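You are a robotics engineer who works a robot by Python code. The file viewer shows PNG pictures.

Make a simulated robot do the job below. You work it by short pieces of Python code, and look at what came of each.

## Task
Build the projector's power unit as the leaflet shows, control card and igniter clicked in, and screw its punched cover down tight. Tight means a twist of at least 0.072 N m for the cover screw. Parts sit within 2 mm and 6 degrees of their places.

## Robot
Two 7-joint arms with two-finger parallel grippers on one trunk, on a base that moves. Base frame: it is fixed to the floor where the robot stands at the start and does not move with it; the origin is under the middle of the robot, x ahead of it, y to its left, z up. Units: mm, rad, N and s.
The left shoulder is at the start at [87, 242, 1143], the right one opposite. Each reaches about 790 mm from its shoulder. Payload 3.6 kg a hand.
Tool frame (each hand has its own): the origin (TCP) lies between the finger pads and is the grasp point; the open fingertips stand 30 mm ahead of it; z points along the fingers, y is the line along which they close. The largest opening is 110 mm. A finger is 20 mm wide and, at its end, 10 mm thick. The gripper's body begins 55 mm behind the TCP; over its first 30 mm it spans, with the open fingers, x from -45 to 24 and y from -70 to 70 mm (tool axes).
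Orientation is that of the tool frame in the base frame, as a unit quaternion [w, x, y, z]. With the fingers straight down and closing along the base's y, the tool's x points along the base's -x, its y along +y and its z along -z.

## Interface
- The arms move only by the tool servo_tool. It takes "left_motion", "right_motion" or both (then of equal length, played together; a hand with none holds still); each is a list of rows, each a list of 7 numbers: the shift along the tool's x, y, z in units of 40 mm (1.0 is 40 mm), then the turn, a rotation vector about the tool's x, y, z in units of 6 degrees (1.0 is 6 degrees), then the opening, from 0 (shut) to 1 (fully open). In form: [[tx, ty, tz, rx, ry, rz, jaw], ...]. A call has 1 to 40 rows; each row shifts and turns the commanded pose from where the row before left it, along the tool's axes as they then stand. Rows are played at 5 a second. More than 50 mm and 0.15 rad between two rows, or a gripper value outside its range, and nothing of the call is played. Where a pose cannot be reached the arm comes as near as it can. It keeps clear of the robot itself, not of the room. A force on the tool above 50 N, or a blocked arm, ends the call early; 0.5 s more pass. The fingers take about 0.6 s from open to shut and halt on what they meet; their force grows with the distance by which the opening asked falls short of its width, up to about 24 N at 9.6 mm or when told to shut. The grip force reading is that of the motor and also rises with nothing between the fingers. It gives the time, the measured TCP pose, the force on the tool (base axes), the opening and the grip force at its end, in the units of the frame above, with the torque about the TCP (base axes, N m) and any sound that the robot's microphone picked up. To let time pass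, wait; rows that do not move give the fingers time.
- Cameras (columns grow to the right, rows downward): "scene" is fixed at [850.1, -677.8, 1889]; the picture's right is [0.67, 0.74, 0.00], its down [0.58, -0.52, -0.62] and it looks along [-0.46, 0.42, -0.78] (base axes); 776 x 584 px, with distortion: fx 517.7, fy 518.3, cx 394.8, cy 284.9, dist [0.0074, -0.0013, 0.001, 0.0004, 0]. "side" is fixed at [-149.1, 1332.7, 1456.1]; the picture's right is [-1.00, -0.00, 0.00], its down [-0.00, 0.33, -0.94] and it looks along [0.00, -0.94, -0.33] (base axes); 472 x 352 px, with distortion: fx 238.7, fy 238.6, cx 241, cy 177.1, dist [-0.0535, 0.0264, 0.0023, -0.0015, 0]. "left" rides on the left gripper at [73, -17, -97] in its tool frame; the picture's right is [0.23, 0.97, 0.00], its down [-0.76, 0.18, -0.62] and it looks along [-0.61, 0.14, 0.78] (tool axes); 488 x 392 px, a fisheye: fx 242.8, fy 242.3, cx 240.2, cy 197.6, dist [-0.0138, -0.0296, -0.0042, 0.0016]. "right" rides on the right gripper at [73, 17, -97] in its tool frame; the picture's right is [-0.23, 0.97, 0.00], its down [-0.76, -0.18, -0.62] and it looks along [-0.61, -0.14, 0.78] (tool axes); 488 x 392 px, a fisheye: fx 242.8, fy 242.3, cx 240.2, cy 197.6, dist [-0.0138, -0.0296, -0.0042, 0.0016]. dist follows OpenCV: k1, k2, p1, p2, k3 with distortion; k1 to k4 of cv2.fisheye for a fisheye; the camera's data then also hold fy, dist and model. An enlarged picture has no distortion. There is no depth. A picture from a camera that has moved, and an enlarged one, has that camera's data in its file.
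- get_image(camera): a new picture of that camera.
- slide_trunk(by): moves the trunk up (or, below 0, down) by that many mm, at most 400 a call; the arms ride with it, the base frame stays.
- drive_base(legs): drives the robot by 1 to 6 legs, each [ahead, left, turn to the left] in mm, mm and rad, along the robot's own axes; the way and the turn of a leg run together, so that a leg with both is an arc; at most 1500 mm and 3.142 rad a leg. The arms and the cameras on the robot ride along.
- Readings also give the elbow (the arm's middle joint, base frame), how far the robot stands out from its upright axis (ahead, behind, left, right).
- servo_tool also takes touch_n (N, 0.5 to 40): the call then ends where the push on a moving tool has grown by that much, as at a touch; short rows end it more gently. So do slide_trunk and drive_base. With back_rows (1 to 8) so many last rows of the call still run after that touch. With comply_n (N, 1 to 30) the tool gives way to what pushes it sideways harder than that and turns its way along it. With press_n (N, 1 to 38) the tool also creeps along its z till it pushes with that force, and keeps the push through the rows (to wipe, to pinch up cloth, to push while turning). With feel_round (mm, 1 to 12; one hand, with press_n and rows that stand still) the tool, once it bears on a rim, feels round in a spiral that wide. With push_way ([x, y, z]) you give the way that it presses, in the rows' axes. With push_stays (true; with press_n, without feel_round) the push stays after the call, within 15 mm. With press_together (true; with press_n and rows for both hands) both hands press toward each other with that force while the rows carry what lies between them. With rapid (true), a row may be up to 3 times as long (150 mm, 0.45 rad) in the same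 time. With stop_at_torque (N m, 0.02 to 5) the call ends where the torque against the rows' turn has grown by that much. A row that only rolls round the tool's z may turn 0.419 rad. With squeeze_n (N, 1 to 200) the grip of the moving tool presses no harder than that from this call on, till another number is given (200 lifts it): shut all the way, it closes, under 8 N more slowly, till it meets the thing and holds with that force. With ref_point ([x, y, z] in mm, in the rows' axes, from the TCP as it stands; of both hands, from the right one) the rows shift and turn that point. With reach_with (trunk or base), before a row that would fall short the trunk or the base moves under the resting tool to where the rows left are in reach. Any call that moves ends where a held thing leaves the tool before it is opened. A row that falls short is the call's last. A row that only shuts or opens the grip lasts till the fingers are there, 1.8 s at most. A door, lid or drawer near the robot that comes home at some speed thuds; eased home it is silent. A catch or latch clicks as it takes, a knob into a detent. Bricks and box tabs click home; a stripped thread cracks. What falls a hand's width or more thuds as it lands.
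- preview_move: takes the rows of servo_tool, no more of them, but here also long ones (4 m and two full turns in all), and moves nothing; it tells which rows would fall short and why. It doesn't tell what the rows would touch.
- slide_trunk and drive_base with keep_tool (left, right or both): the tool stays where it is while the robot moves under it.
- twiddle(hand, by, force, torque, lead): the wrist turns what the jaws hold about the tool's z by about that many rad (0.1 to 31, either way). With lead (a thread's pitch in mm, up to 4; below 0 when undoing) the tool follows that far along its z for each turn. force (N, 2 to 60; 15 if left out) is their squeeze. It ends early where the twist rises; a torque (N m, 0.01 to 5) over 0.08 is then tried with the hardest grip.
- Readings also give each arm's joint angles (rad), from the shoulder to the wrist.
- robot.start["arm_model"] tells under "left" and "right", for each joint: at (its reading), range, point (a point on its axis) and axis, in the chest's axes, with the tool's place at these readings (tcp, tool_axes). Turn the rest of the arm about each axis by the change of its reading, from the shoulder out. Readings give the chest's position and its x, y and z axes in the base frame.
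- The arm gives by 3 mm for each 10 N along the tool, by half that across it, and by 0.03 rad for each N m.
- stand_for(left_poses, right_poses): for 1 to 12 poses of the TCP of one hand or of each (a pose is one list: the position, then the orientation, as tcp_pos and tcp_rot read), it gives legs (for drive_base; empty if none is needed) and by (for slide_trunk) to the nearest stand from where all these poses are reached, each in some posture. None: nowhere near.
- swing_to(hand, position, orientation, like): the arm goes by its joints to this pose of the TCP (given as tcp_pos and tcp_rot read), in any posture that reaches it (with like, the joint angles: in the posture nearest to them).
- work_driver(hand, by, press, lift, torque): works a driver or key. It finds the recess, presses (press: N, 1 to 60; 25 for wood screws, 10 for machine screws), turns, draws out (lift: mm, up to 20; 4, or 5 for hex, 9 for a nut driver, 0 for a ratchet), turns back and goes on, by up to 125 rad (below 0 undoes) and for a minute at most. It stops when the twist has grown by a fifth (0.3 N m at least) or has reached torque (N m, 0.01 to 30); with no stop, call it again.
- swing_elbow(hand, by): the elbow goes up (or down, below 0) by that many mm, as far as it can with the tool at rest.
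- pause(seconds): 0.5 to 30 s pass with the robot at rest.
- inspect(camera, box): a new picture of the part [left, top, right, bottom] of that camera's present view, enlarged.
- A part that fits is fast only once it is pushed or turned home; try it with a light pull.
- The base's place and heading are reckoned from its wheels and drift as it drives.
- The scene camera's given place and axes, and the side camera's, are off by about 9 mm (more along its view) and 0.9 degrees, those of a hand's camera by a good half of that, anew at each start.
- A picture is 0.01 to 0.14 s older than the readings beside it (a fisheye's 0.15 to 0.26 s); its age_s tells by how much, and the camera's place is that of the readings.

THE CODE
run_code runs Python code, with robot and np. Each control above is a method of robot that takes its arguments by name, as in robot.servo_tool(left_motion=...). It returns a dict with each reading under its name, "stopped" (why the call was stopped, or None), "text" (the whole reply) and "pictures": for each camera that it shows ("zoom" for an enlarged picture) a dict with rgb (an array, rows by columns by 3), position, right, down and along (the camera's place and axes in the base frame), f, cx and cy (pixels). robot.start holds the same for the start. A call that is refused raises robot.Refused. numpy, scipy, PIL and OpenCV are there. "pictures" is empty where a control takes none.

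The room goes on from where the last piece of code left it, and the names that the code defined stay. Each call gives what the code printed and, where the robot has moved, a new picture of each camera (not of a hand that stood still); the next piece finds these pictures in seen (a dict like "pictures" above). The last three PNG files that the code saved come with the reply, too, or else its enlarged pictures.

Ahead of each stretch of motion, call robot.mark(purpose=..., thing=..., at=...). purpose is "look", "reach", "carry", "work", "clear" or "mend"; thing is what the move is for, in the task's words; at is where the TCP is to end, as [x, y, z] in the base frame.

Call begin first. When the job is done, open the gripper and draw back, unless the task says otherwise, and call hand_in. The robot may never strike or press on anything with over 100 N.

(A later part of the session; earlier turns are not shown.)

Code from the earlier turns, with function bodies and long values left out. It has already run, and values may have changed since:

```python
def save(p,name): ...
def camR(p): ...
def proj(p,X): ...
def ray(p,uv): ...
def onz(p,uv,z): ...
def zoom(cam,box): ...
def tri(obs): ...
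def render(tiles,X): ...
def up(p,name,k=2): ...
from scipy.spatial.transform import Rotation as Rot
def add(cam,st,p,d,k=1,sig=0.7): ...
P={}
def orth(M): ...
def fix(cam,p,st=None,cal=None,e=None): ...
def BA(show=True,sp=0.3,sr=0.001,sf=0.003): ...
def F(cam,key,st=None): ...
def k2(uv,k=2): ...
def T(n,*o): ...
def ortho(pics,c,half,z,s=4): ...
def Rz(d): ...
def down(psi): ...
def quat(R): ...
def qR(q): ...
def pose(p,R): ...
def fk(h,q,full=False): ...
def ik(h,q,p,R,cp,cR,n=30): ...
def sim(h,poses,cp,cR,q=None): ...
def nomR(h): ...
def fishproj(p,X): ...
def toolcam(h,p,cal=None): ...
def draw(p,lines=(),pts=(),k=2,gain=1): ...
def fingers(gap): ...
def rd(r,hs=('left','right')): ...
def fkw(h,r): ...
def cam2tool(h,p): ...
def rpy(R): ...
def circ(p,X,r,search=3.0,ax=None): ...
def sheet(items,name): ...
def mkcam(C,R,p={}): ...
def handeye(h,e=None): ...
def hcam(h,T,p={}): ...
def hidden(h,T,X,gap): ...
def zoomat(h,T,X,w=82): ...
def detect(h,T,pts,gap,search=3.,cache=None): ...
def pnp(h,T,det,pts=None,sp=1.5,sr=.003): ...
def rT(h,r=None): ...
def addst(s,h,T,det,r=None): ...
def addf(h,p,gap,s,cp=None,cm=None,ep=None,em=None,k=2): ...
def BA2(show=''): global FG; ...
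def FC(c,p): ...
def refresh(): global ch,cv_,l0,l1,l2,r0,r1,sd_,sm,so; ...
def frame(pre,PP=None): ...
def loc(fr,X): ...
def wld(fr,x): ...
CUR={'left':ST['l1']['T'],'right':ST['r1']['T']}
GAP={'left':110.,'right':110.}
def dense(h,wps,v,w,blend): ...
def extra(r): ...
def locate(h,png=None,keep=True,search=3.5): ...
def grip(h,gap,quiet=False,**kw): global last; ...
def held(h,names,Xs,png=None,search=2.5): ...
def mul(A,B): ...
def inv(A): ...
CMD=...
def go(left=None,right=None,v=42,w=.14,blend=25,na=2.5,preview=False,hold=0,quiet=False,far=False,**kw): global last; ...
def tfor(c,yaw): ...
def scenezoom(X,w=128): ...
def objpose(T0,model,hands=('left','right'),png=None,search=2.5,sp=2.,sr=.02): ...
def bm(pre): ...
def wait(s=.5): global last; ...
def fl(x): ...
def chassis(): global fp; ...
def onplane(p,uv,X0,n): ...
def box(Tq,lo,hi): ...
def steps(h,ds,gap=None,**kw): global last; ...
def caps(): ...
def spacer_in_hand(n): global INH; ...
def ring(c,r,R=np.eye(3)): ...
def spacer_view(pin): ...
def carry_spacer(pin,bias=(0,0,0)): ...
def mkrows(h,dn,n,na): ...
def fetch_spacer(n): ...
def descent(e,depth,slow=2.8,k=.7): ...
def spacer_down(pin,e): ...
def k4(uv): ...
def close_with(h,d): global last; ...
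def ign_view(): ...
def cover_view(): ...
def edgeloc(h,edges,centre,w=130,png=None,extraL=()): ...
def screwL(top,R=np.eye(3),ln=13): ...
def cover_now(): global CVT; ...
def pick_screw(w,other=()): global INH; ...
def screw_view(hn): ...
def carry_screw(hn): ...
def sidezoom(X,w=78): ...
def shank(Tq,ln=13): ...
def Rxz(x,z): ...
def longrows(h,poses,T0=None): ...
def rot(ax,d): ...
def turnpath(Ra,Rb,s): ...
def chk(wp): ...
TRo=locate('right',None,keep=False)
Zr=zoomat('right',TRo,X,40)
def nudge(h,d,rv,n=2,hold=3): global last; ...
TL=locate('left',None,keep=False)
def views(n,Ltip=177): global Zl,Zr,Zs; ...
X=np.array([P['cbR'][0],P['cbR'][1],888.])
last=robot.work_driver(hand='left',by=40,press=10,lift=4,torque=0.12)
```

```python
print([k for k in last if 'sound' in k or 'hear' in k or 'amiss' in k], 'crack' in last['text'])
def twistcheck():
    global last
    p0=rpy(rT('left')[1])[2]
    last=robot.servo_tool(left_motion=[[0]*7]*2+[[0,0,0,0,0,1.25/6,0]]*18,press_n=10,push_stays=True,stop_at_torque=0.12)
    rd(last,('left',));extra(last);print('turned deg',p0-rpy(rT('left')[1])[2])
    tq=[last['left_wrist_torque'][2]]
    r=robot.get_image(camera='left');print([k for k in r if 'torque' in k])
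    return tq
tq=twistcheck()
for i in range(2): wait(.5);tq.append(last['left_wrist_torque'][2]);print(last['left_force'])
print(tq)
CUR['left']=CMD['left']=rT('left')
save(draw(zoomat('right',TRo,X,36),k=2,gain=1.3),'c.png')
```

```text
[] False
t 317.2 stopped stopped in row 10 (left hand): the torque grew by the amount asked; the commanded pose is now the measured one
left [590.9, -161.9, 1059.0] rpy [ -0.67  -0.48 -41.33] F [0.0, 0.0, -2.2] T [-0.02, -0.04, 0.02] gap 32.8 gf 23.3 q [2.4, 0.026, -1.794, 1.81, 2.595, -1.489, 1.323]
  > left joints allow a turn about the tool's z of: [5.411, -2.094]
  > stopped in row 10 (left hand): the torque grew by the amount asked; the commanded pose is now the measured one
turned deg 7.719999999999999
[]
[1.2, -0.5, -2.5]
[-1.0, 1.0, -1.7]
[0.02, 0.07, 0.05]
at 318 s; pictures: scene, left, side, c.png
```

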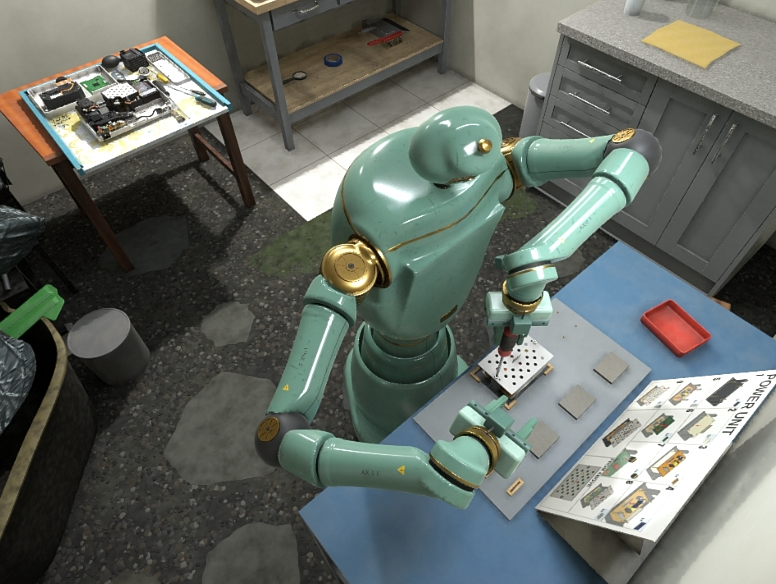

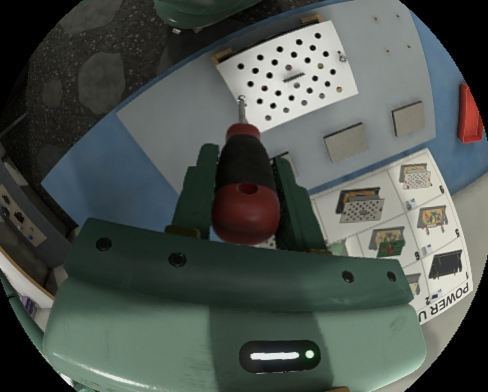

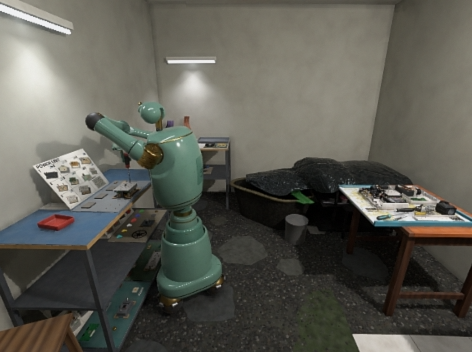

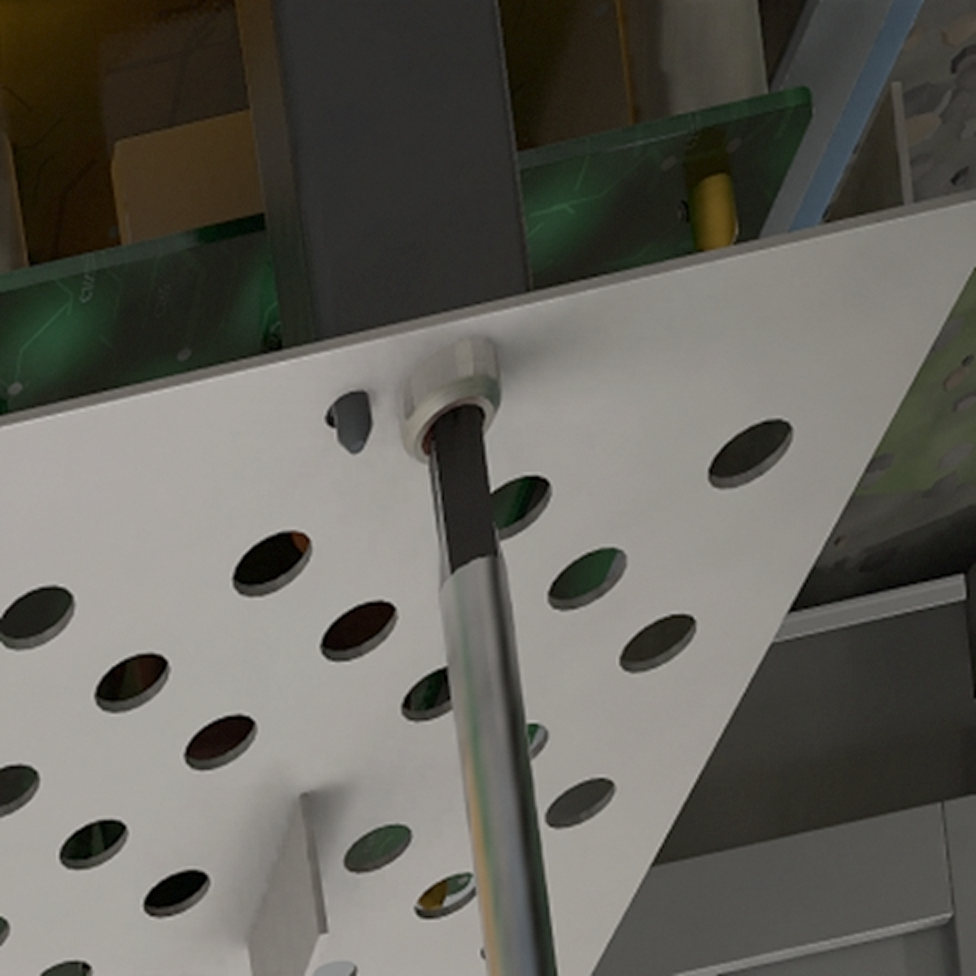

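```python
cover_now();zs=scenezoom(np.array([P['cbL'][0],P['cbL'][1],888.8]),48)
c0,R0=CMD['left'];RW=down(-41)
tgt=np.array([P['cbL'][0]+.3,P['cbL'][1]+.2,888.8+177+7.])
robot.mark(purpose='carry',thing='screwdriver to the second cover screw',at=fl(tgt))
go(left=[(c0-R0[:,2]*36,R0@Rz(-3),0),(np.r_[tgt[:2],1095],RW,0),(tgt,RW,0)],far=True,v=28,blend=16,na=3,hold=3)
TL=locate('left',None,keep=False);print('tip',TL[0]+TL[1][:,2]*177,P['cbL'])
views('cbL')
```

```text
cover 13 [ 1.01  0.27 18.3 ] -0.03 res 0.07
t 321.2 stopped None
left [594.7, -31.0, 1072.2] rpy [  0.03  -0.25 -41.58] F [0.2, 0.0, -0.6] T [0.0, 0.05, 0.0] gap 32.8 gf 23.4 q [2.44, 0.443, -1.827, 2.121, 2.592, -1.578, 1.264]
  > left_mean force: [-0.31, -0.05, -0.91]
  > right_mean force: [-0.22, 0.15, 0.12]
  > left joints allow a turn about the tool's z of: [5.061, -2.269]
left seen at [ 594.37  -30.84 1072.15] [  0.03  -0.22 -41.37] n 13 res 0.29 sd [0.45 0.41 0.38] | vs plan [ 0.53  0.07 -0.65] [ 0.03 -0.22 -0.37] | vs reading [-0.3  0.2 -0.1]
tip [595.056 -30.752 895.147] [593.538 -31.107 880.568]
at 321 s; pictures: scene, left, side, a.png, b.png, c.png
```

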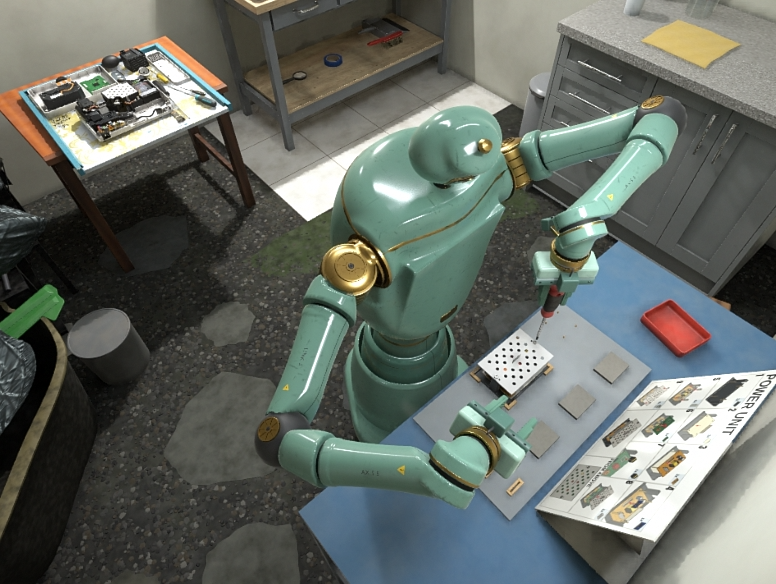

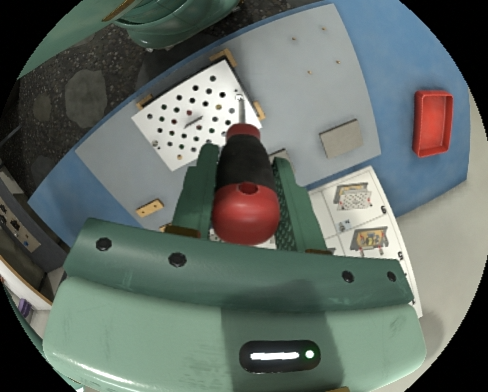

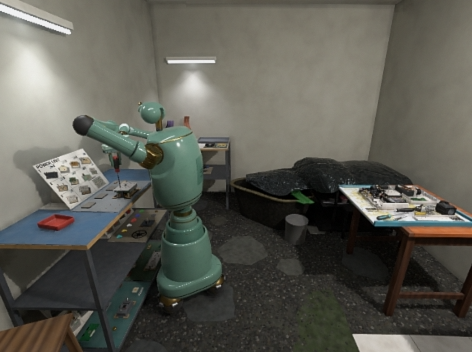

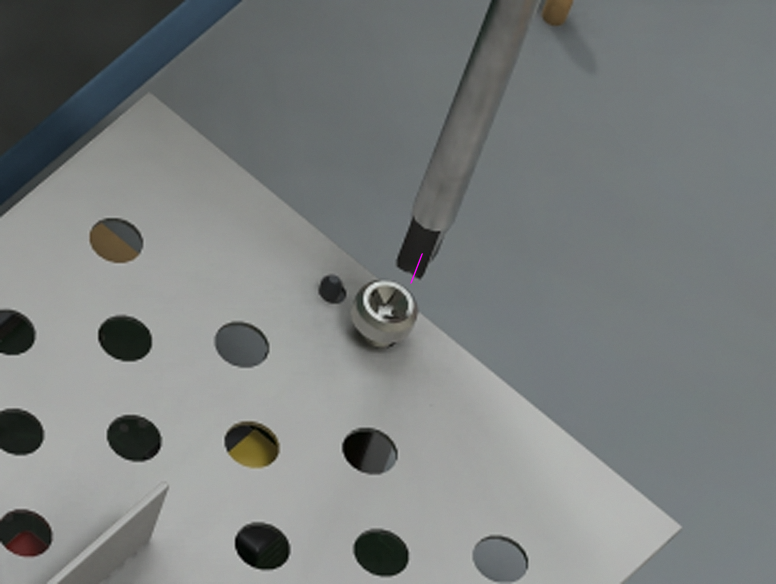

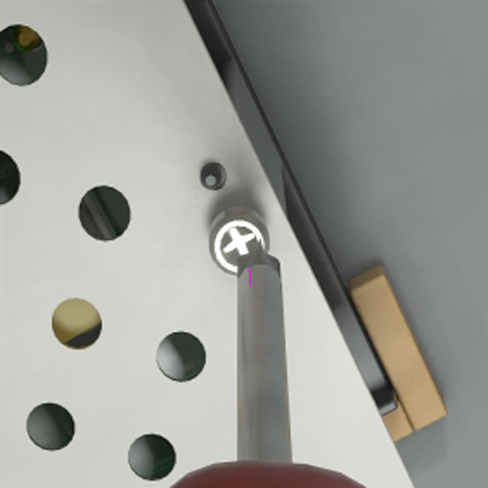

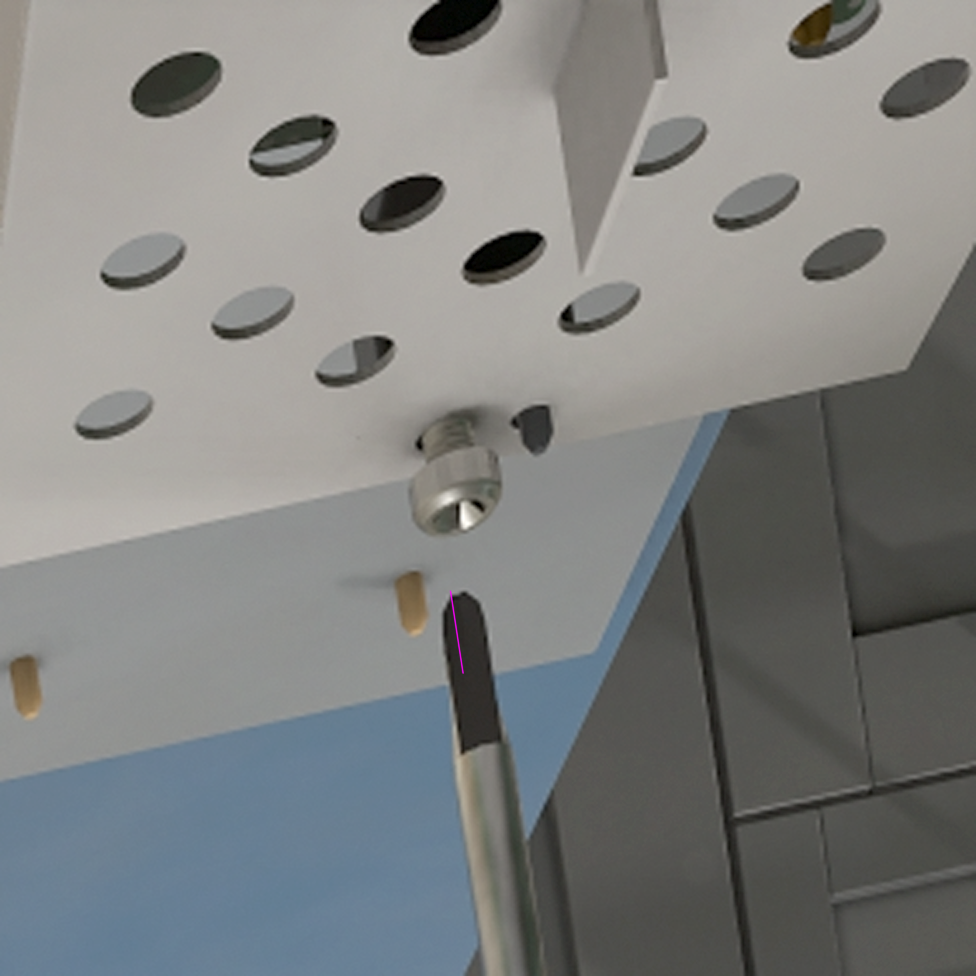

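```python
TRo=locate('right',None,keep=False);X=np.array([P['cbL'][0],P['cbL'][1],890.])
Zr=hcam('right',TRo,zoom('right',(lambda u:[u[0]-18,u[1]-18,u[0]+18,u[1]+18])(fishproj(hcam('right',TRo),X))))
hd=T('head',(Zs,(387,298)),(Zl,(238,244)))
up(Zr,'c.png',2);Zs2=scenezoom(X+[0,0,6],32);up(Zs2,'a.png',1);Zl2=zoomat('left',TL,X,24);up(Zl2,'b.png',2)
```

```text
right seen at [ 711.63 -311.93 1095.93] [59.97  4.18 92.27] n 16 res 0.13 sd [0.45 0.35 0.45] | vs plan [ 0.33  0.65 -0.23] [-0.01 -0.    0.11] | vs reading [ 1.3 -1.1  0.7]
head [592.8 -31.3 888.9] [0. 0.]
at 321 s; pictures: c.png, a.png, b.png
```

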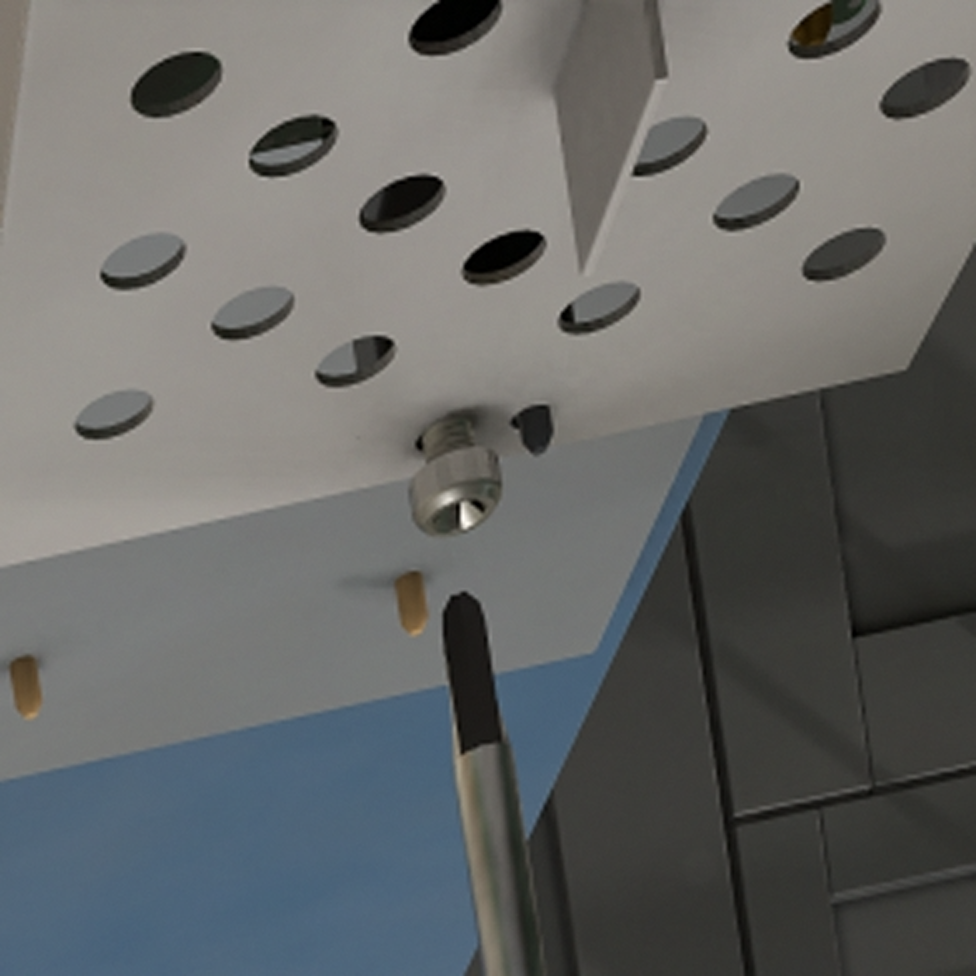

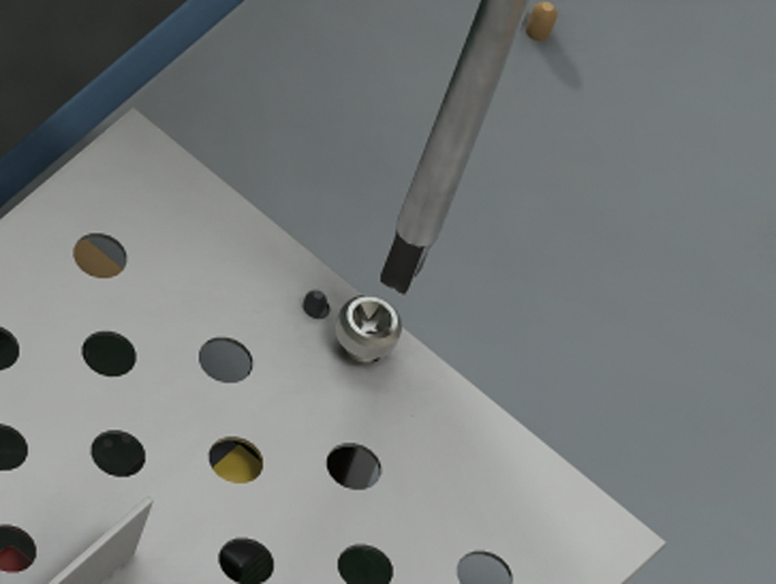

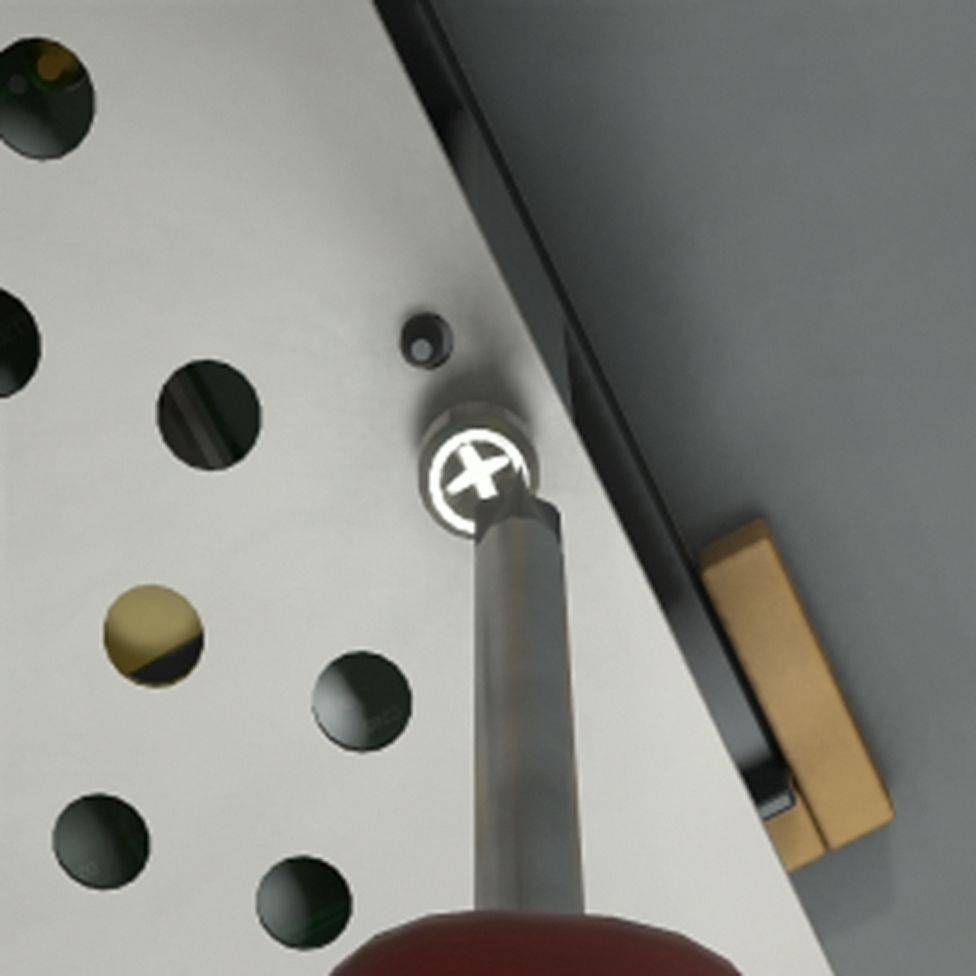

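```python
tp=T('tip',(Zs2,(395,290)),(Zl2,k2((517,497),2)),(Zr,k2((461,592),2)));print('tool',(TL[1].T@(tp-TL[0])).round(2),'off',(tp-hd).round(2))
save(draw(zoomat('left',TL,TL[0]+TL[1][:,2]*40,170),[[TL[0]+TL[1][:,2]*s for s in np.linspace(-23,178,12)]],k=2,gain=1.3),'b.png')
save(draw(zoomat('right',TRo,TL[0]+TL[1][:,2]*75,130),[[TL[0]+TL[1][:,2]*s for s in (-23,178)]],k=2,gain=1.3),'a.png')
```

```text
tip [593.8 -28.9 894.5] [0.3 0.3 0.5]
tool [  2.13   0.58 177.65] off [1.02 2.38 5.61]
at 321 s; pictures: b.png, a.png
```

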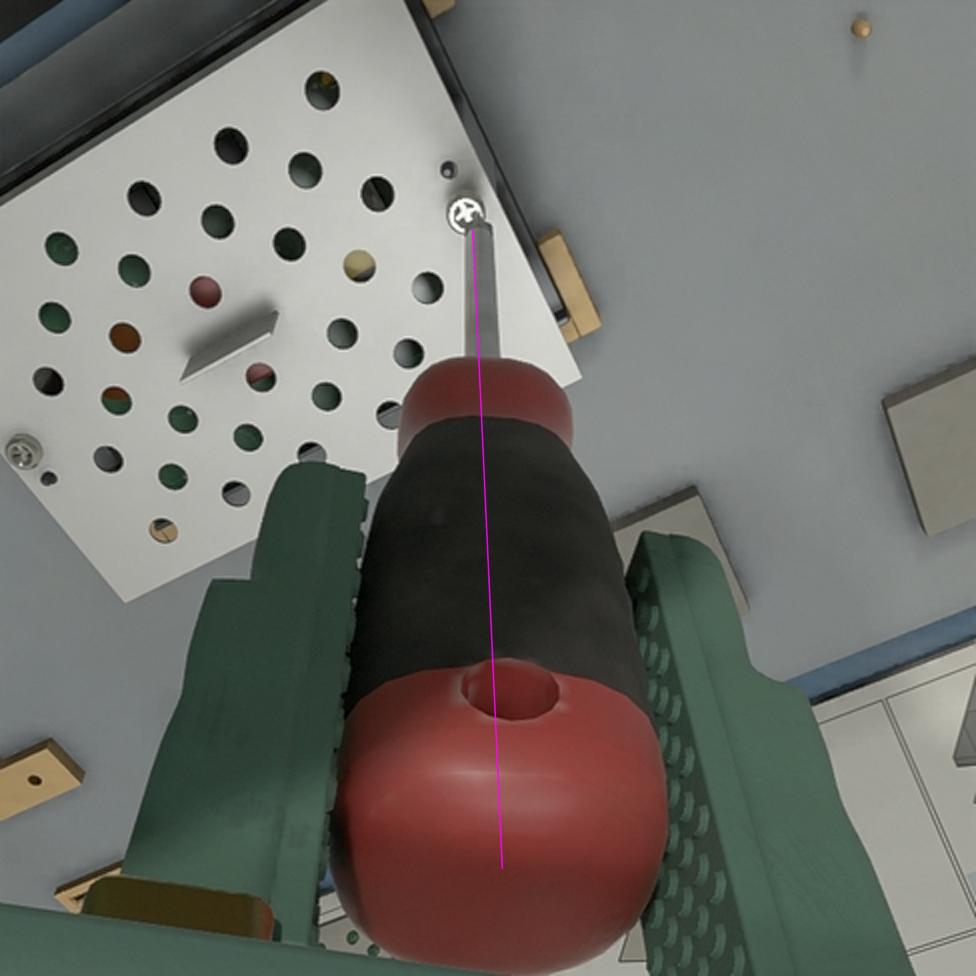

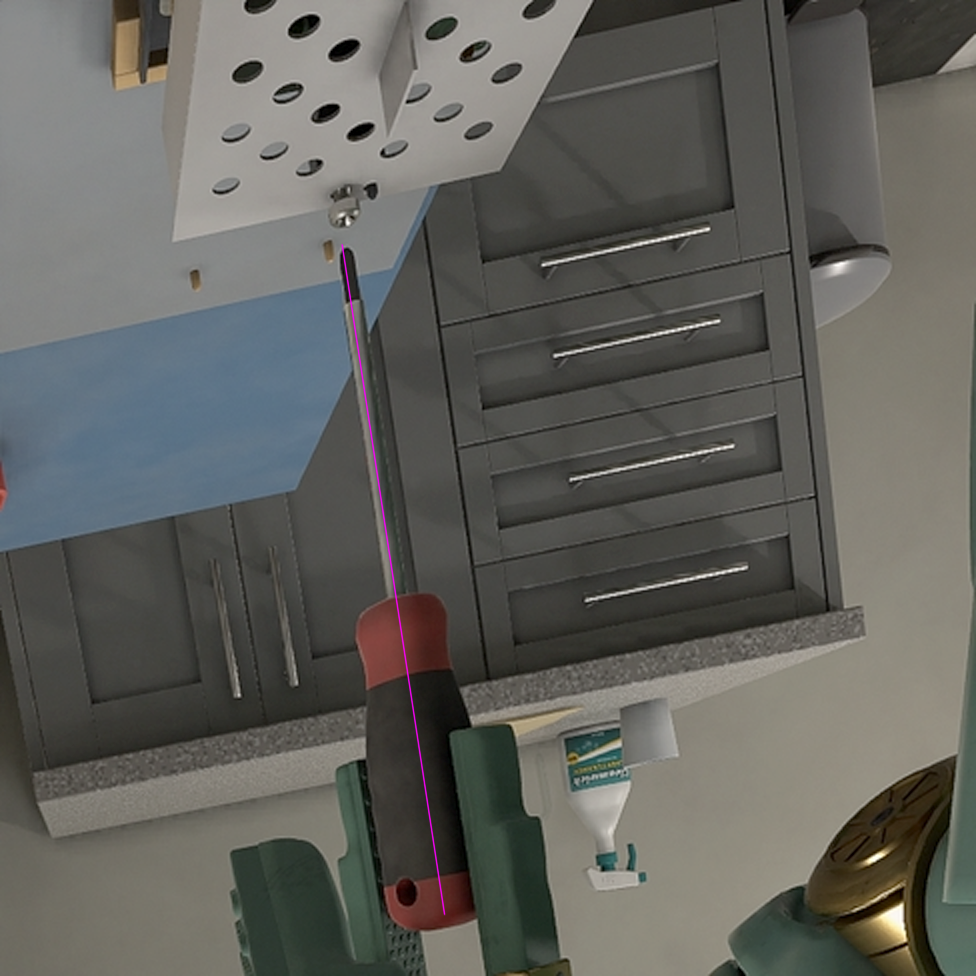

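```python
tipL=TL[1].T@(tp-TL[0])
robot.mark(purpose='carry',thing='screwdriver to the second cover screw',at=fl(TL[0]+[-.8,-2.2,-.3]))
nudge('left',[-.6,-2.1,-.3],[0,0,0],hold=2)
TL=locate('left',None,keep=False);print('off',TL[0]+TL[1]@tipL-hd)
views('cbL')
```

```text
t 322.1 stopped None
left [592.9, -31.9, 1070.7] rpy [  0.03  -0.25 -41.58] F [0.6, -0.2, -1.1] T [-0.02, -0.01, 0.01] gap 32.8 gf 23.7 q [2.44, 0.438, -1.827, 2.122, 2.592, -1.576, 1.267]
  > left_mean force: [0.43, -0.43, -0.5]
  > right_mean force: [-0.09, 0.04, 0.19]
  > left joints allow a turn about the tool's z of: [5.061, -2.269]
left seen at [ 593.32  -30.99 1072.22] [ -0.05  -0.26 -41.38] n 13 res 0.26 sd [0.45 0.42 0.39] | vs plan [-0.45  1.95  0.38] [-0.07 -0.04 -0.01] | vs reading [0.4 0.9 1.5]
off [0.095 2.002 5.682]
at 322 s; pictures: scene, side, a.png, b.png, c.png
```

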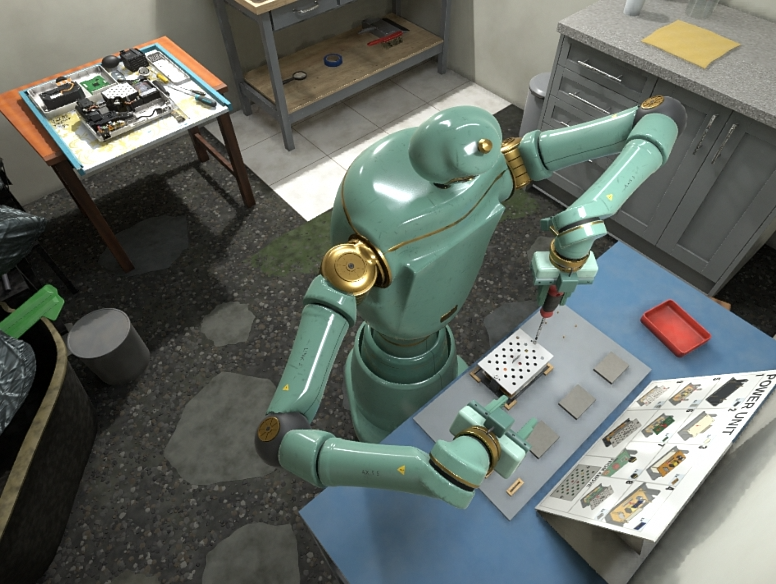

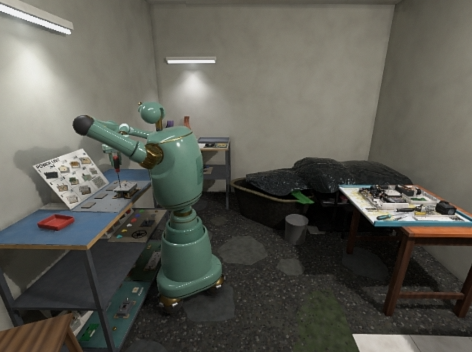

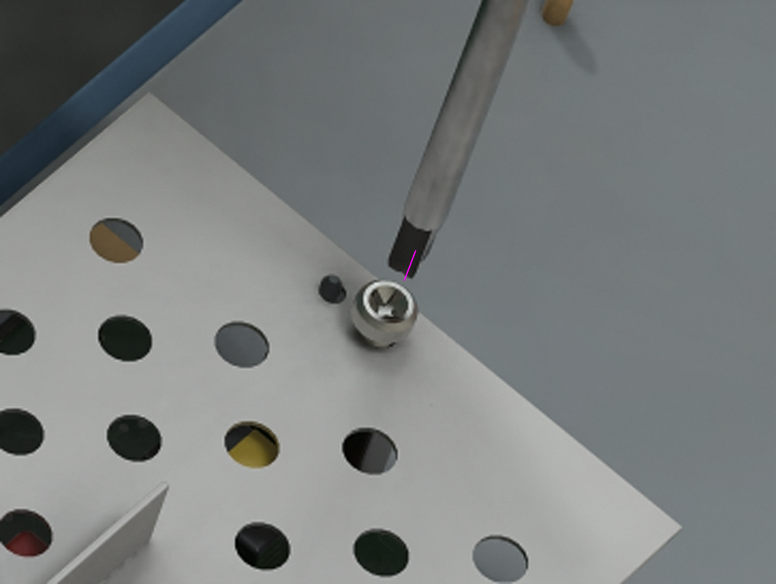

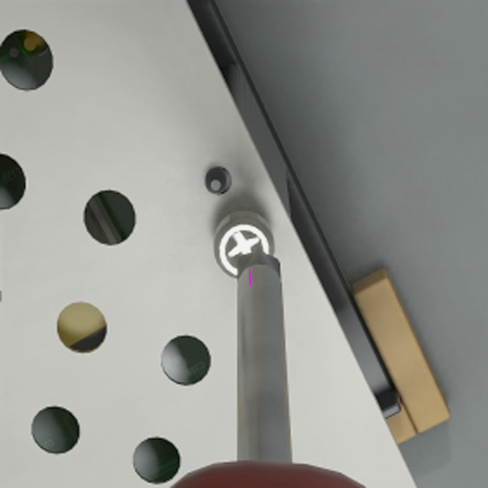

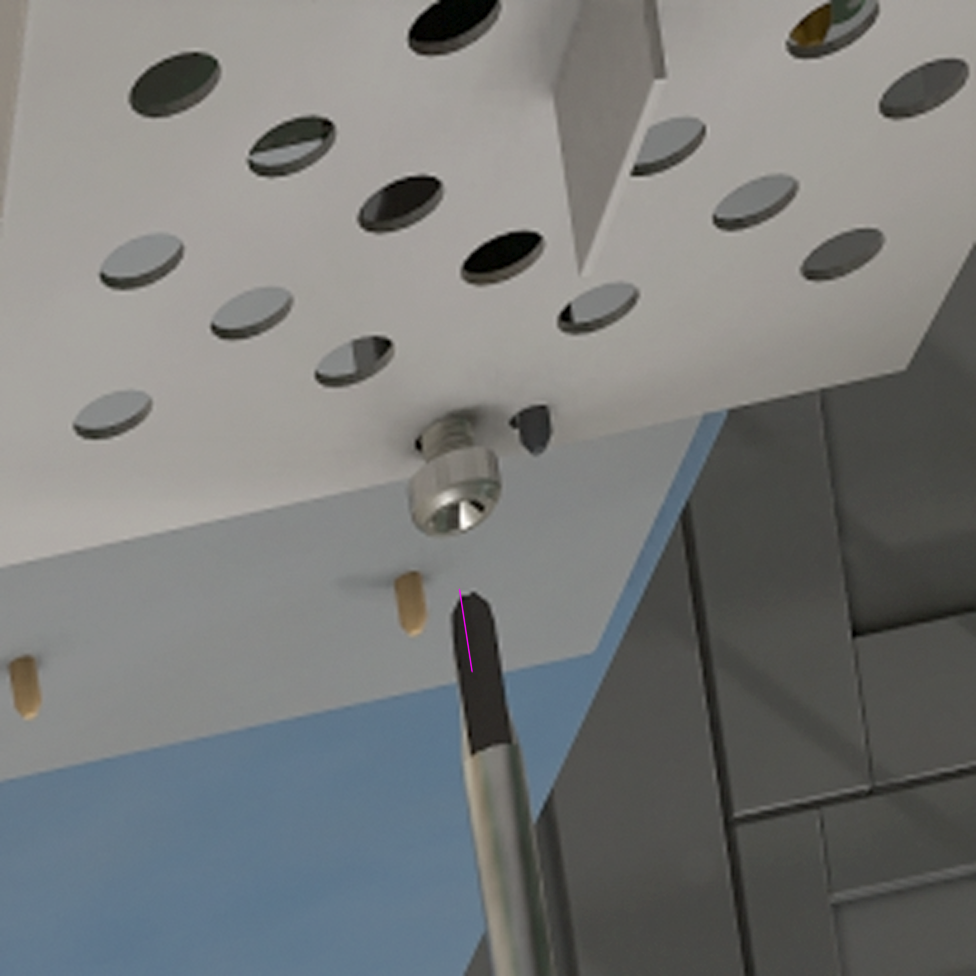

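```python
nudge('left',[.2,-1.6,-.7],[0,0,0],hold=2)
TL=locate('left',None,keep=False);off=TL[0]+TL[1]@tipL-hd;print('off',off)
if np.linalg.norm(off[:2])<1.5:
    robot.mark(purpose='work',thing='cover screw (left)',at=[593.3,-31.3,1059])
    last=robot.work_driver(hand='left',by=60,press=10,lift=4,torque=0.12);rd(last,('left',));print(last['text'][-160:])
    CUR['left']=CMD['left']=rT('left')
save(draw(scenezoom(X,48),k=1),'a.png');save(draw(zoomat('right',TRo,X,36),k=2,gain=1.3),'c.png')
```

```text
t 323.0 stopped None
left [594.8, -33.2, 1070.7] rpy [  0.03  -0.25 -41.58] F [0.0, -0.1, -0.8] T [-0.02, -0.03, 0.02] gap 32.8 gf 23.3 q [2.438, 0.433, -1.827, 2.119, 2.588, -1.573, 1.267]
  > left_mean force: [-0.21, 0.18, -0.62]
  > right_mean force: [-0.33, 0.24, -0.06]
  > left joints allow a turn about the tool's z of: [5.061, -2.269]
left seen at [ 594.2   -33.39 1070.64] [ -0.06  -0.25 -41.34] n 13 res 0.18 sd [0.45 0.41 0.38] | vs plan [ 0.68 -0.8  -0.88] [-0.02  0.02  0.04] | vs reading [-0.6 -0.2 -0.1]
off [ 0.924 -0.449  4.1  ]
t 381.8 stopped None
left [593.4, -29.1, 1065.5] rpy [ 0.49 -0.5  70.46] F [0.2, -0.8, -0.5] T [-0.03, -0.02, -0.01] gap 32.5 gf 23.0 q [1.723, 0.367, -1.107, 2.131, 2.861, -2.623, -2.182]
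, 396.0, 582.0]
chest position: [304.1, -101.6, 1142.4]
chest axes: [[0.9814, 0.0071, -0.1919], [-0.0072, 1.0, 0.0002], [0.1919, 0.0011, 0.9814]]
turned: 17.593
at 382 s; pictures: scene, left, side, a.png, c.png
```

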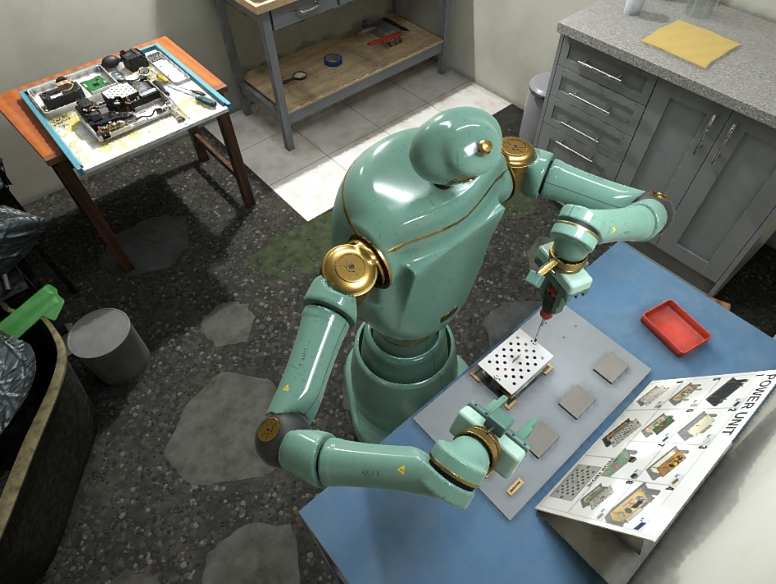

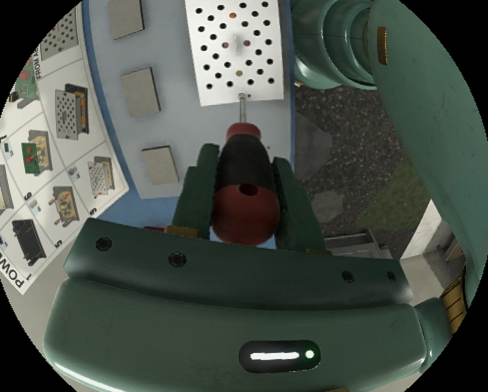

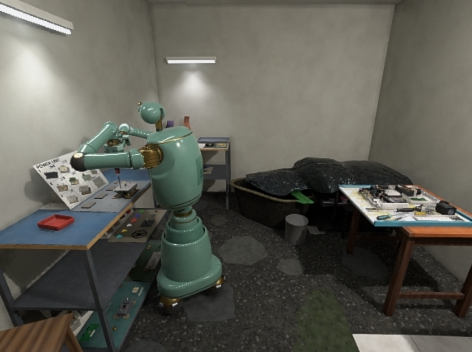

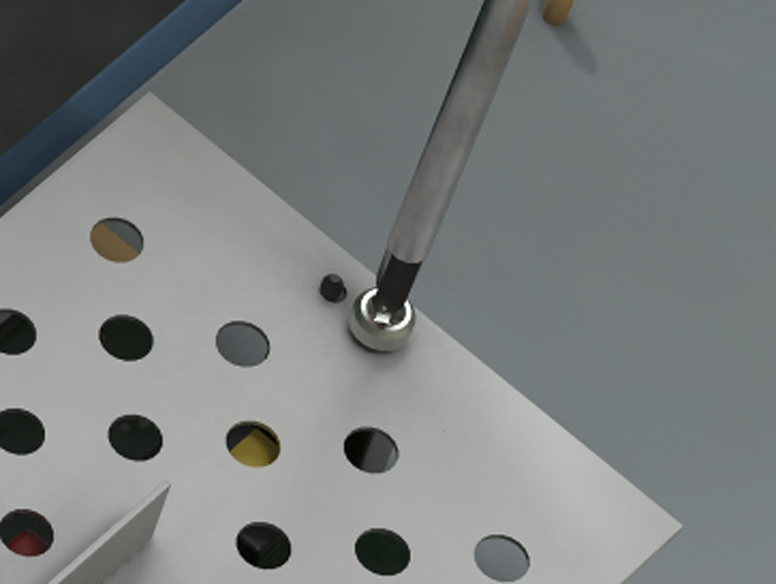

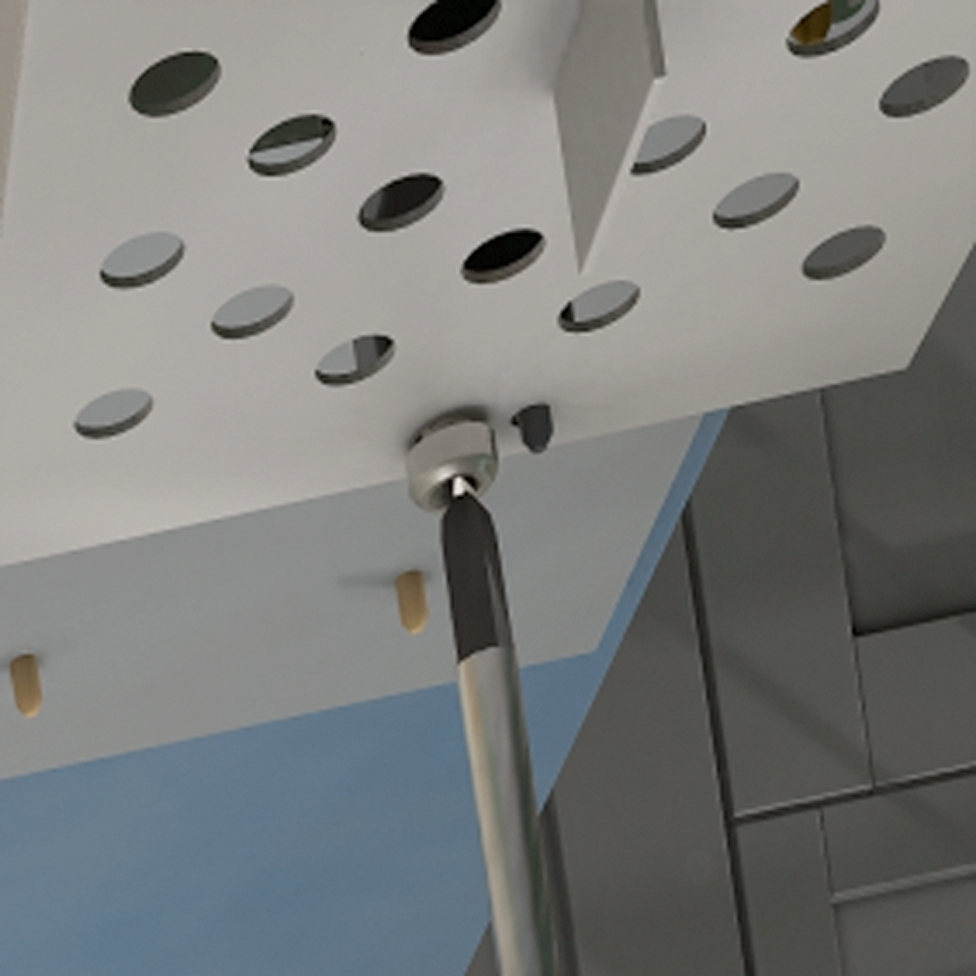

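```python
last=robot.work_driver(hand='left',by=40,press=10,lift=4,torque=0.12);rd(last,('left',));print(last['text'][-160:])
CUR['left']=CMD['left']=rT('left')
save(draw(scenezoom(X,48),k=1),'a.png');save(draw(zoomat('right',TRo,X,36),k=2,gain=1.3),'c.png')
```

```text
t 439.6 stopped the twist has grown
left [592.0, -31.5, 1058.6] rpy [  0.71   0.55 154.93] F [-1.2, 0.7, -2.2] T [0.03, 0.06, 0.0] gap 32.4 gf 22.1 q [1.873, 0.422, -1.278, 2.129, 2.676, -2.278, -1.007]
on: [303.0, -99.8, 1139.1]
chest axes: [[0.9811, 0.0071, -0.1933], [-0.0072, 1.0, 0.0003], [0.1933, 0.0011, 0.9811]]
turned: 15.464
stopped: the twist has grown
at 440 s; pictures: scene, left, side, a.png, c.png
```

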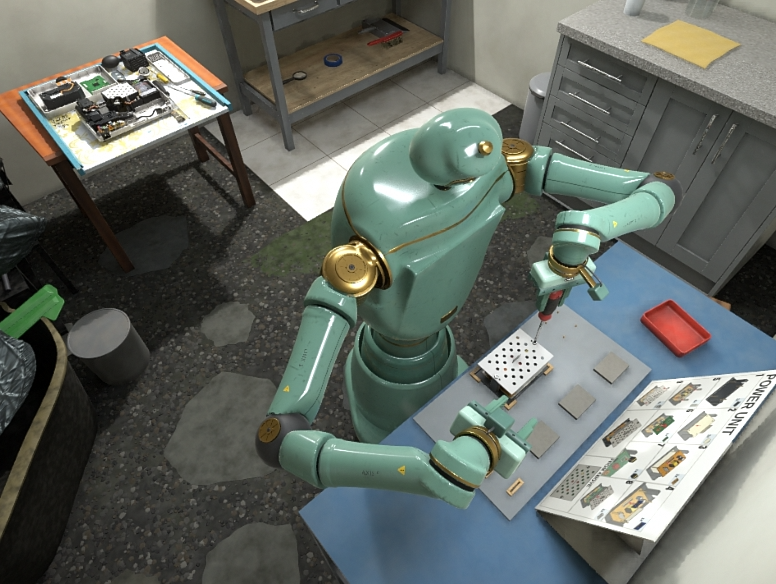

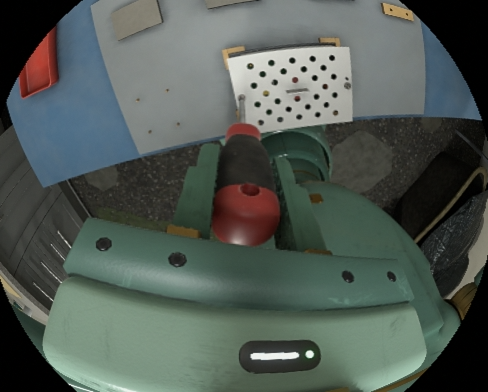

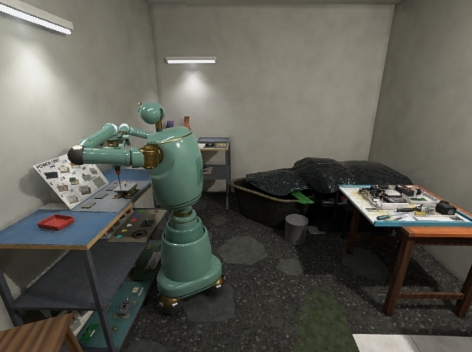

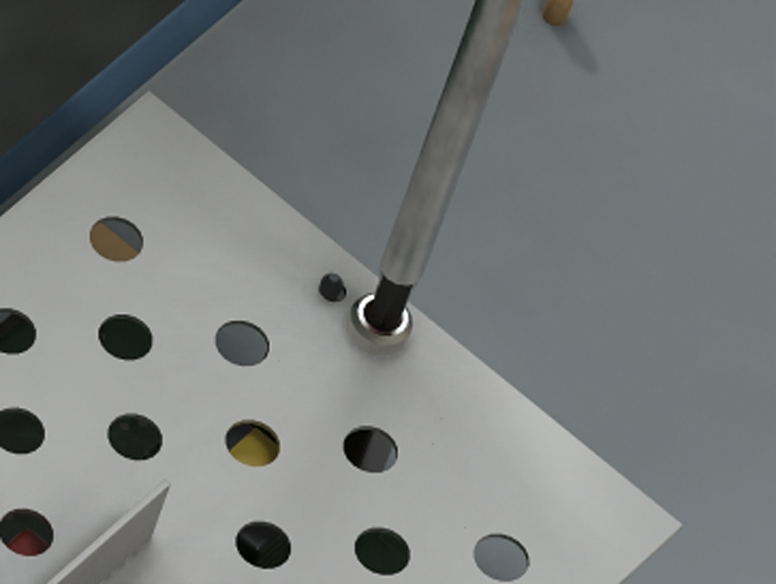

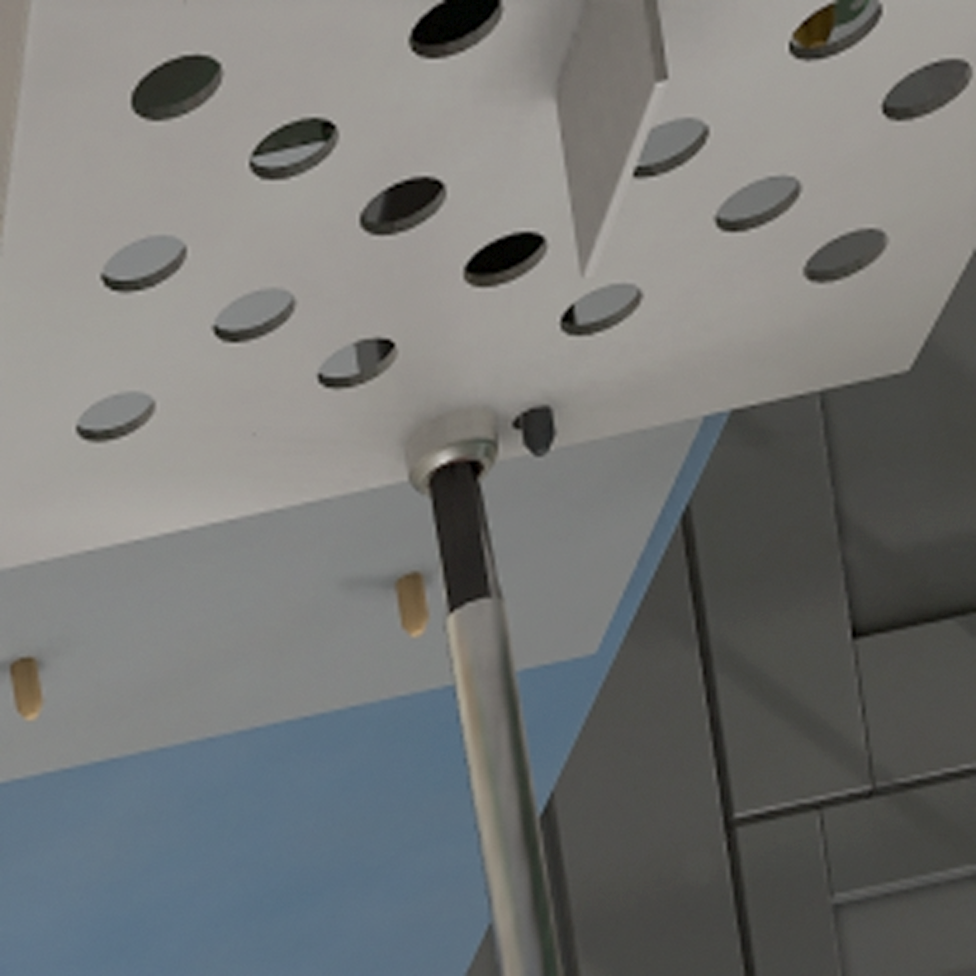

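```python
p0=rpy(rT('left')[1])[2];print('crack' in last['text'])
last=robot.servo_tool(left_motion=[[0]*7]*2+[[0,0,0,0,0,1.25/6,0]]*18,press_n=10,stop_at_torque=0.12)
rd(last,('left',));extra(last);print('turned deg',p0-rpy(rT('left')[1])[2])
CUR['left']=CMD['left']=rT('left')
cover_now();TL=locate('left',None,keep=False);TRo=locate('right',None,keep=False)
print('tip in tool',TL[1].T@(np.r_[P['cbL'][:2],881.3]-TL[0]))
Zb=zoomat('left',TL,TL[0]+TL[1][:,2]*40,170);save(draw(Zb,[[TL[0]+TL[1][:,2]*s for s in np.linspace(-23,178,12)]],k=2,gain=1.3),'b.png')
Za=zoomat('right',TRo,TL[0]+TL[1][:,2]*75,130);save(draw(Za,[[TL[0]+TL[1][:,2]*s for s in (-23,178)]],k=2,gain=1.3),'a.png')
save(draw(zoomat('right',TRo,X,36),k=2,gain=1.3),'c.png')
```

```text
False
t 441.5 stopped stopped in row 8 (left hand): the torque grew by the amount asked; the commanded pose is now the measured one
left [593.8, -31.8, 1059.1] rpy [  0.93   0.82 149.72] F [-0.2, -0.7, -2.0] T [-0.02, 0.01, 0.04] gap 32.4 gf 22.4 q [1.861, 0.417, -1.269, 2.121, 2.69, -2.304, -1.079]
  > left joints allow a turn about the tool's z of: [2.094, -5.236]
  > stopped in row 8 (left hand): the torque grew by the amount asked; the commanded pose is now the measured one
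turned deg 5.210000000000008
cover 16 [ 0.9  0.3 18.3] -0.04 res 0.06
left seen at [ 592.76  -32.15 1058.58] [  0.96   0.79 149.59] n 16 res 0.20 sd [0.42 0.4  0.27] | vs plan [-1.04 -0.35 -0.52] [ 0.02 -0.03 -0.14] | vs reading [-1.  -0.4 -0.5]
right seen at [ 710.88 -312.47 1095.85] [59.98  4.09 92.21] n 16 res 0.13 sd [0.44 0.35 0.45] | vs plan [-0.74 -0.54 -0.08] [ 0.    0.   -0.11] | vs reading [ 0.6 -1.7  0.6]
tip in tool [  3.642   0.043 177.249]
at 442 s; pictures: scene, left, side, b.png, a.png, c.png
```

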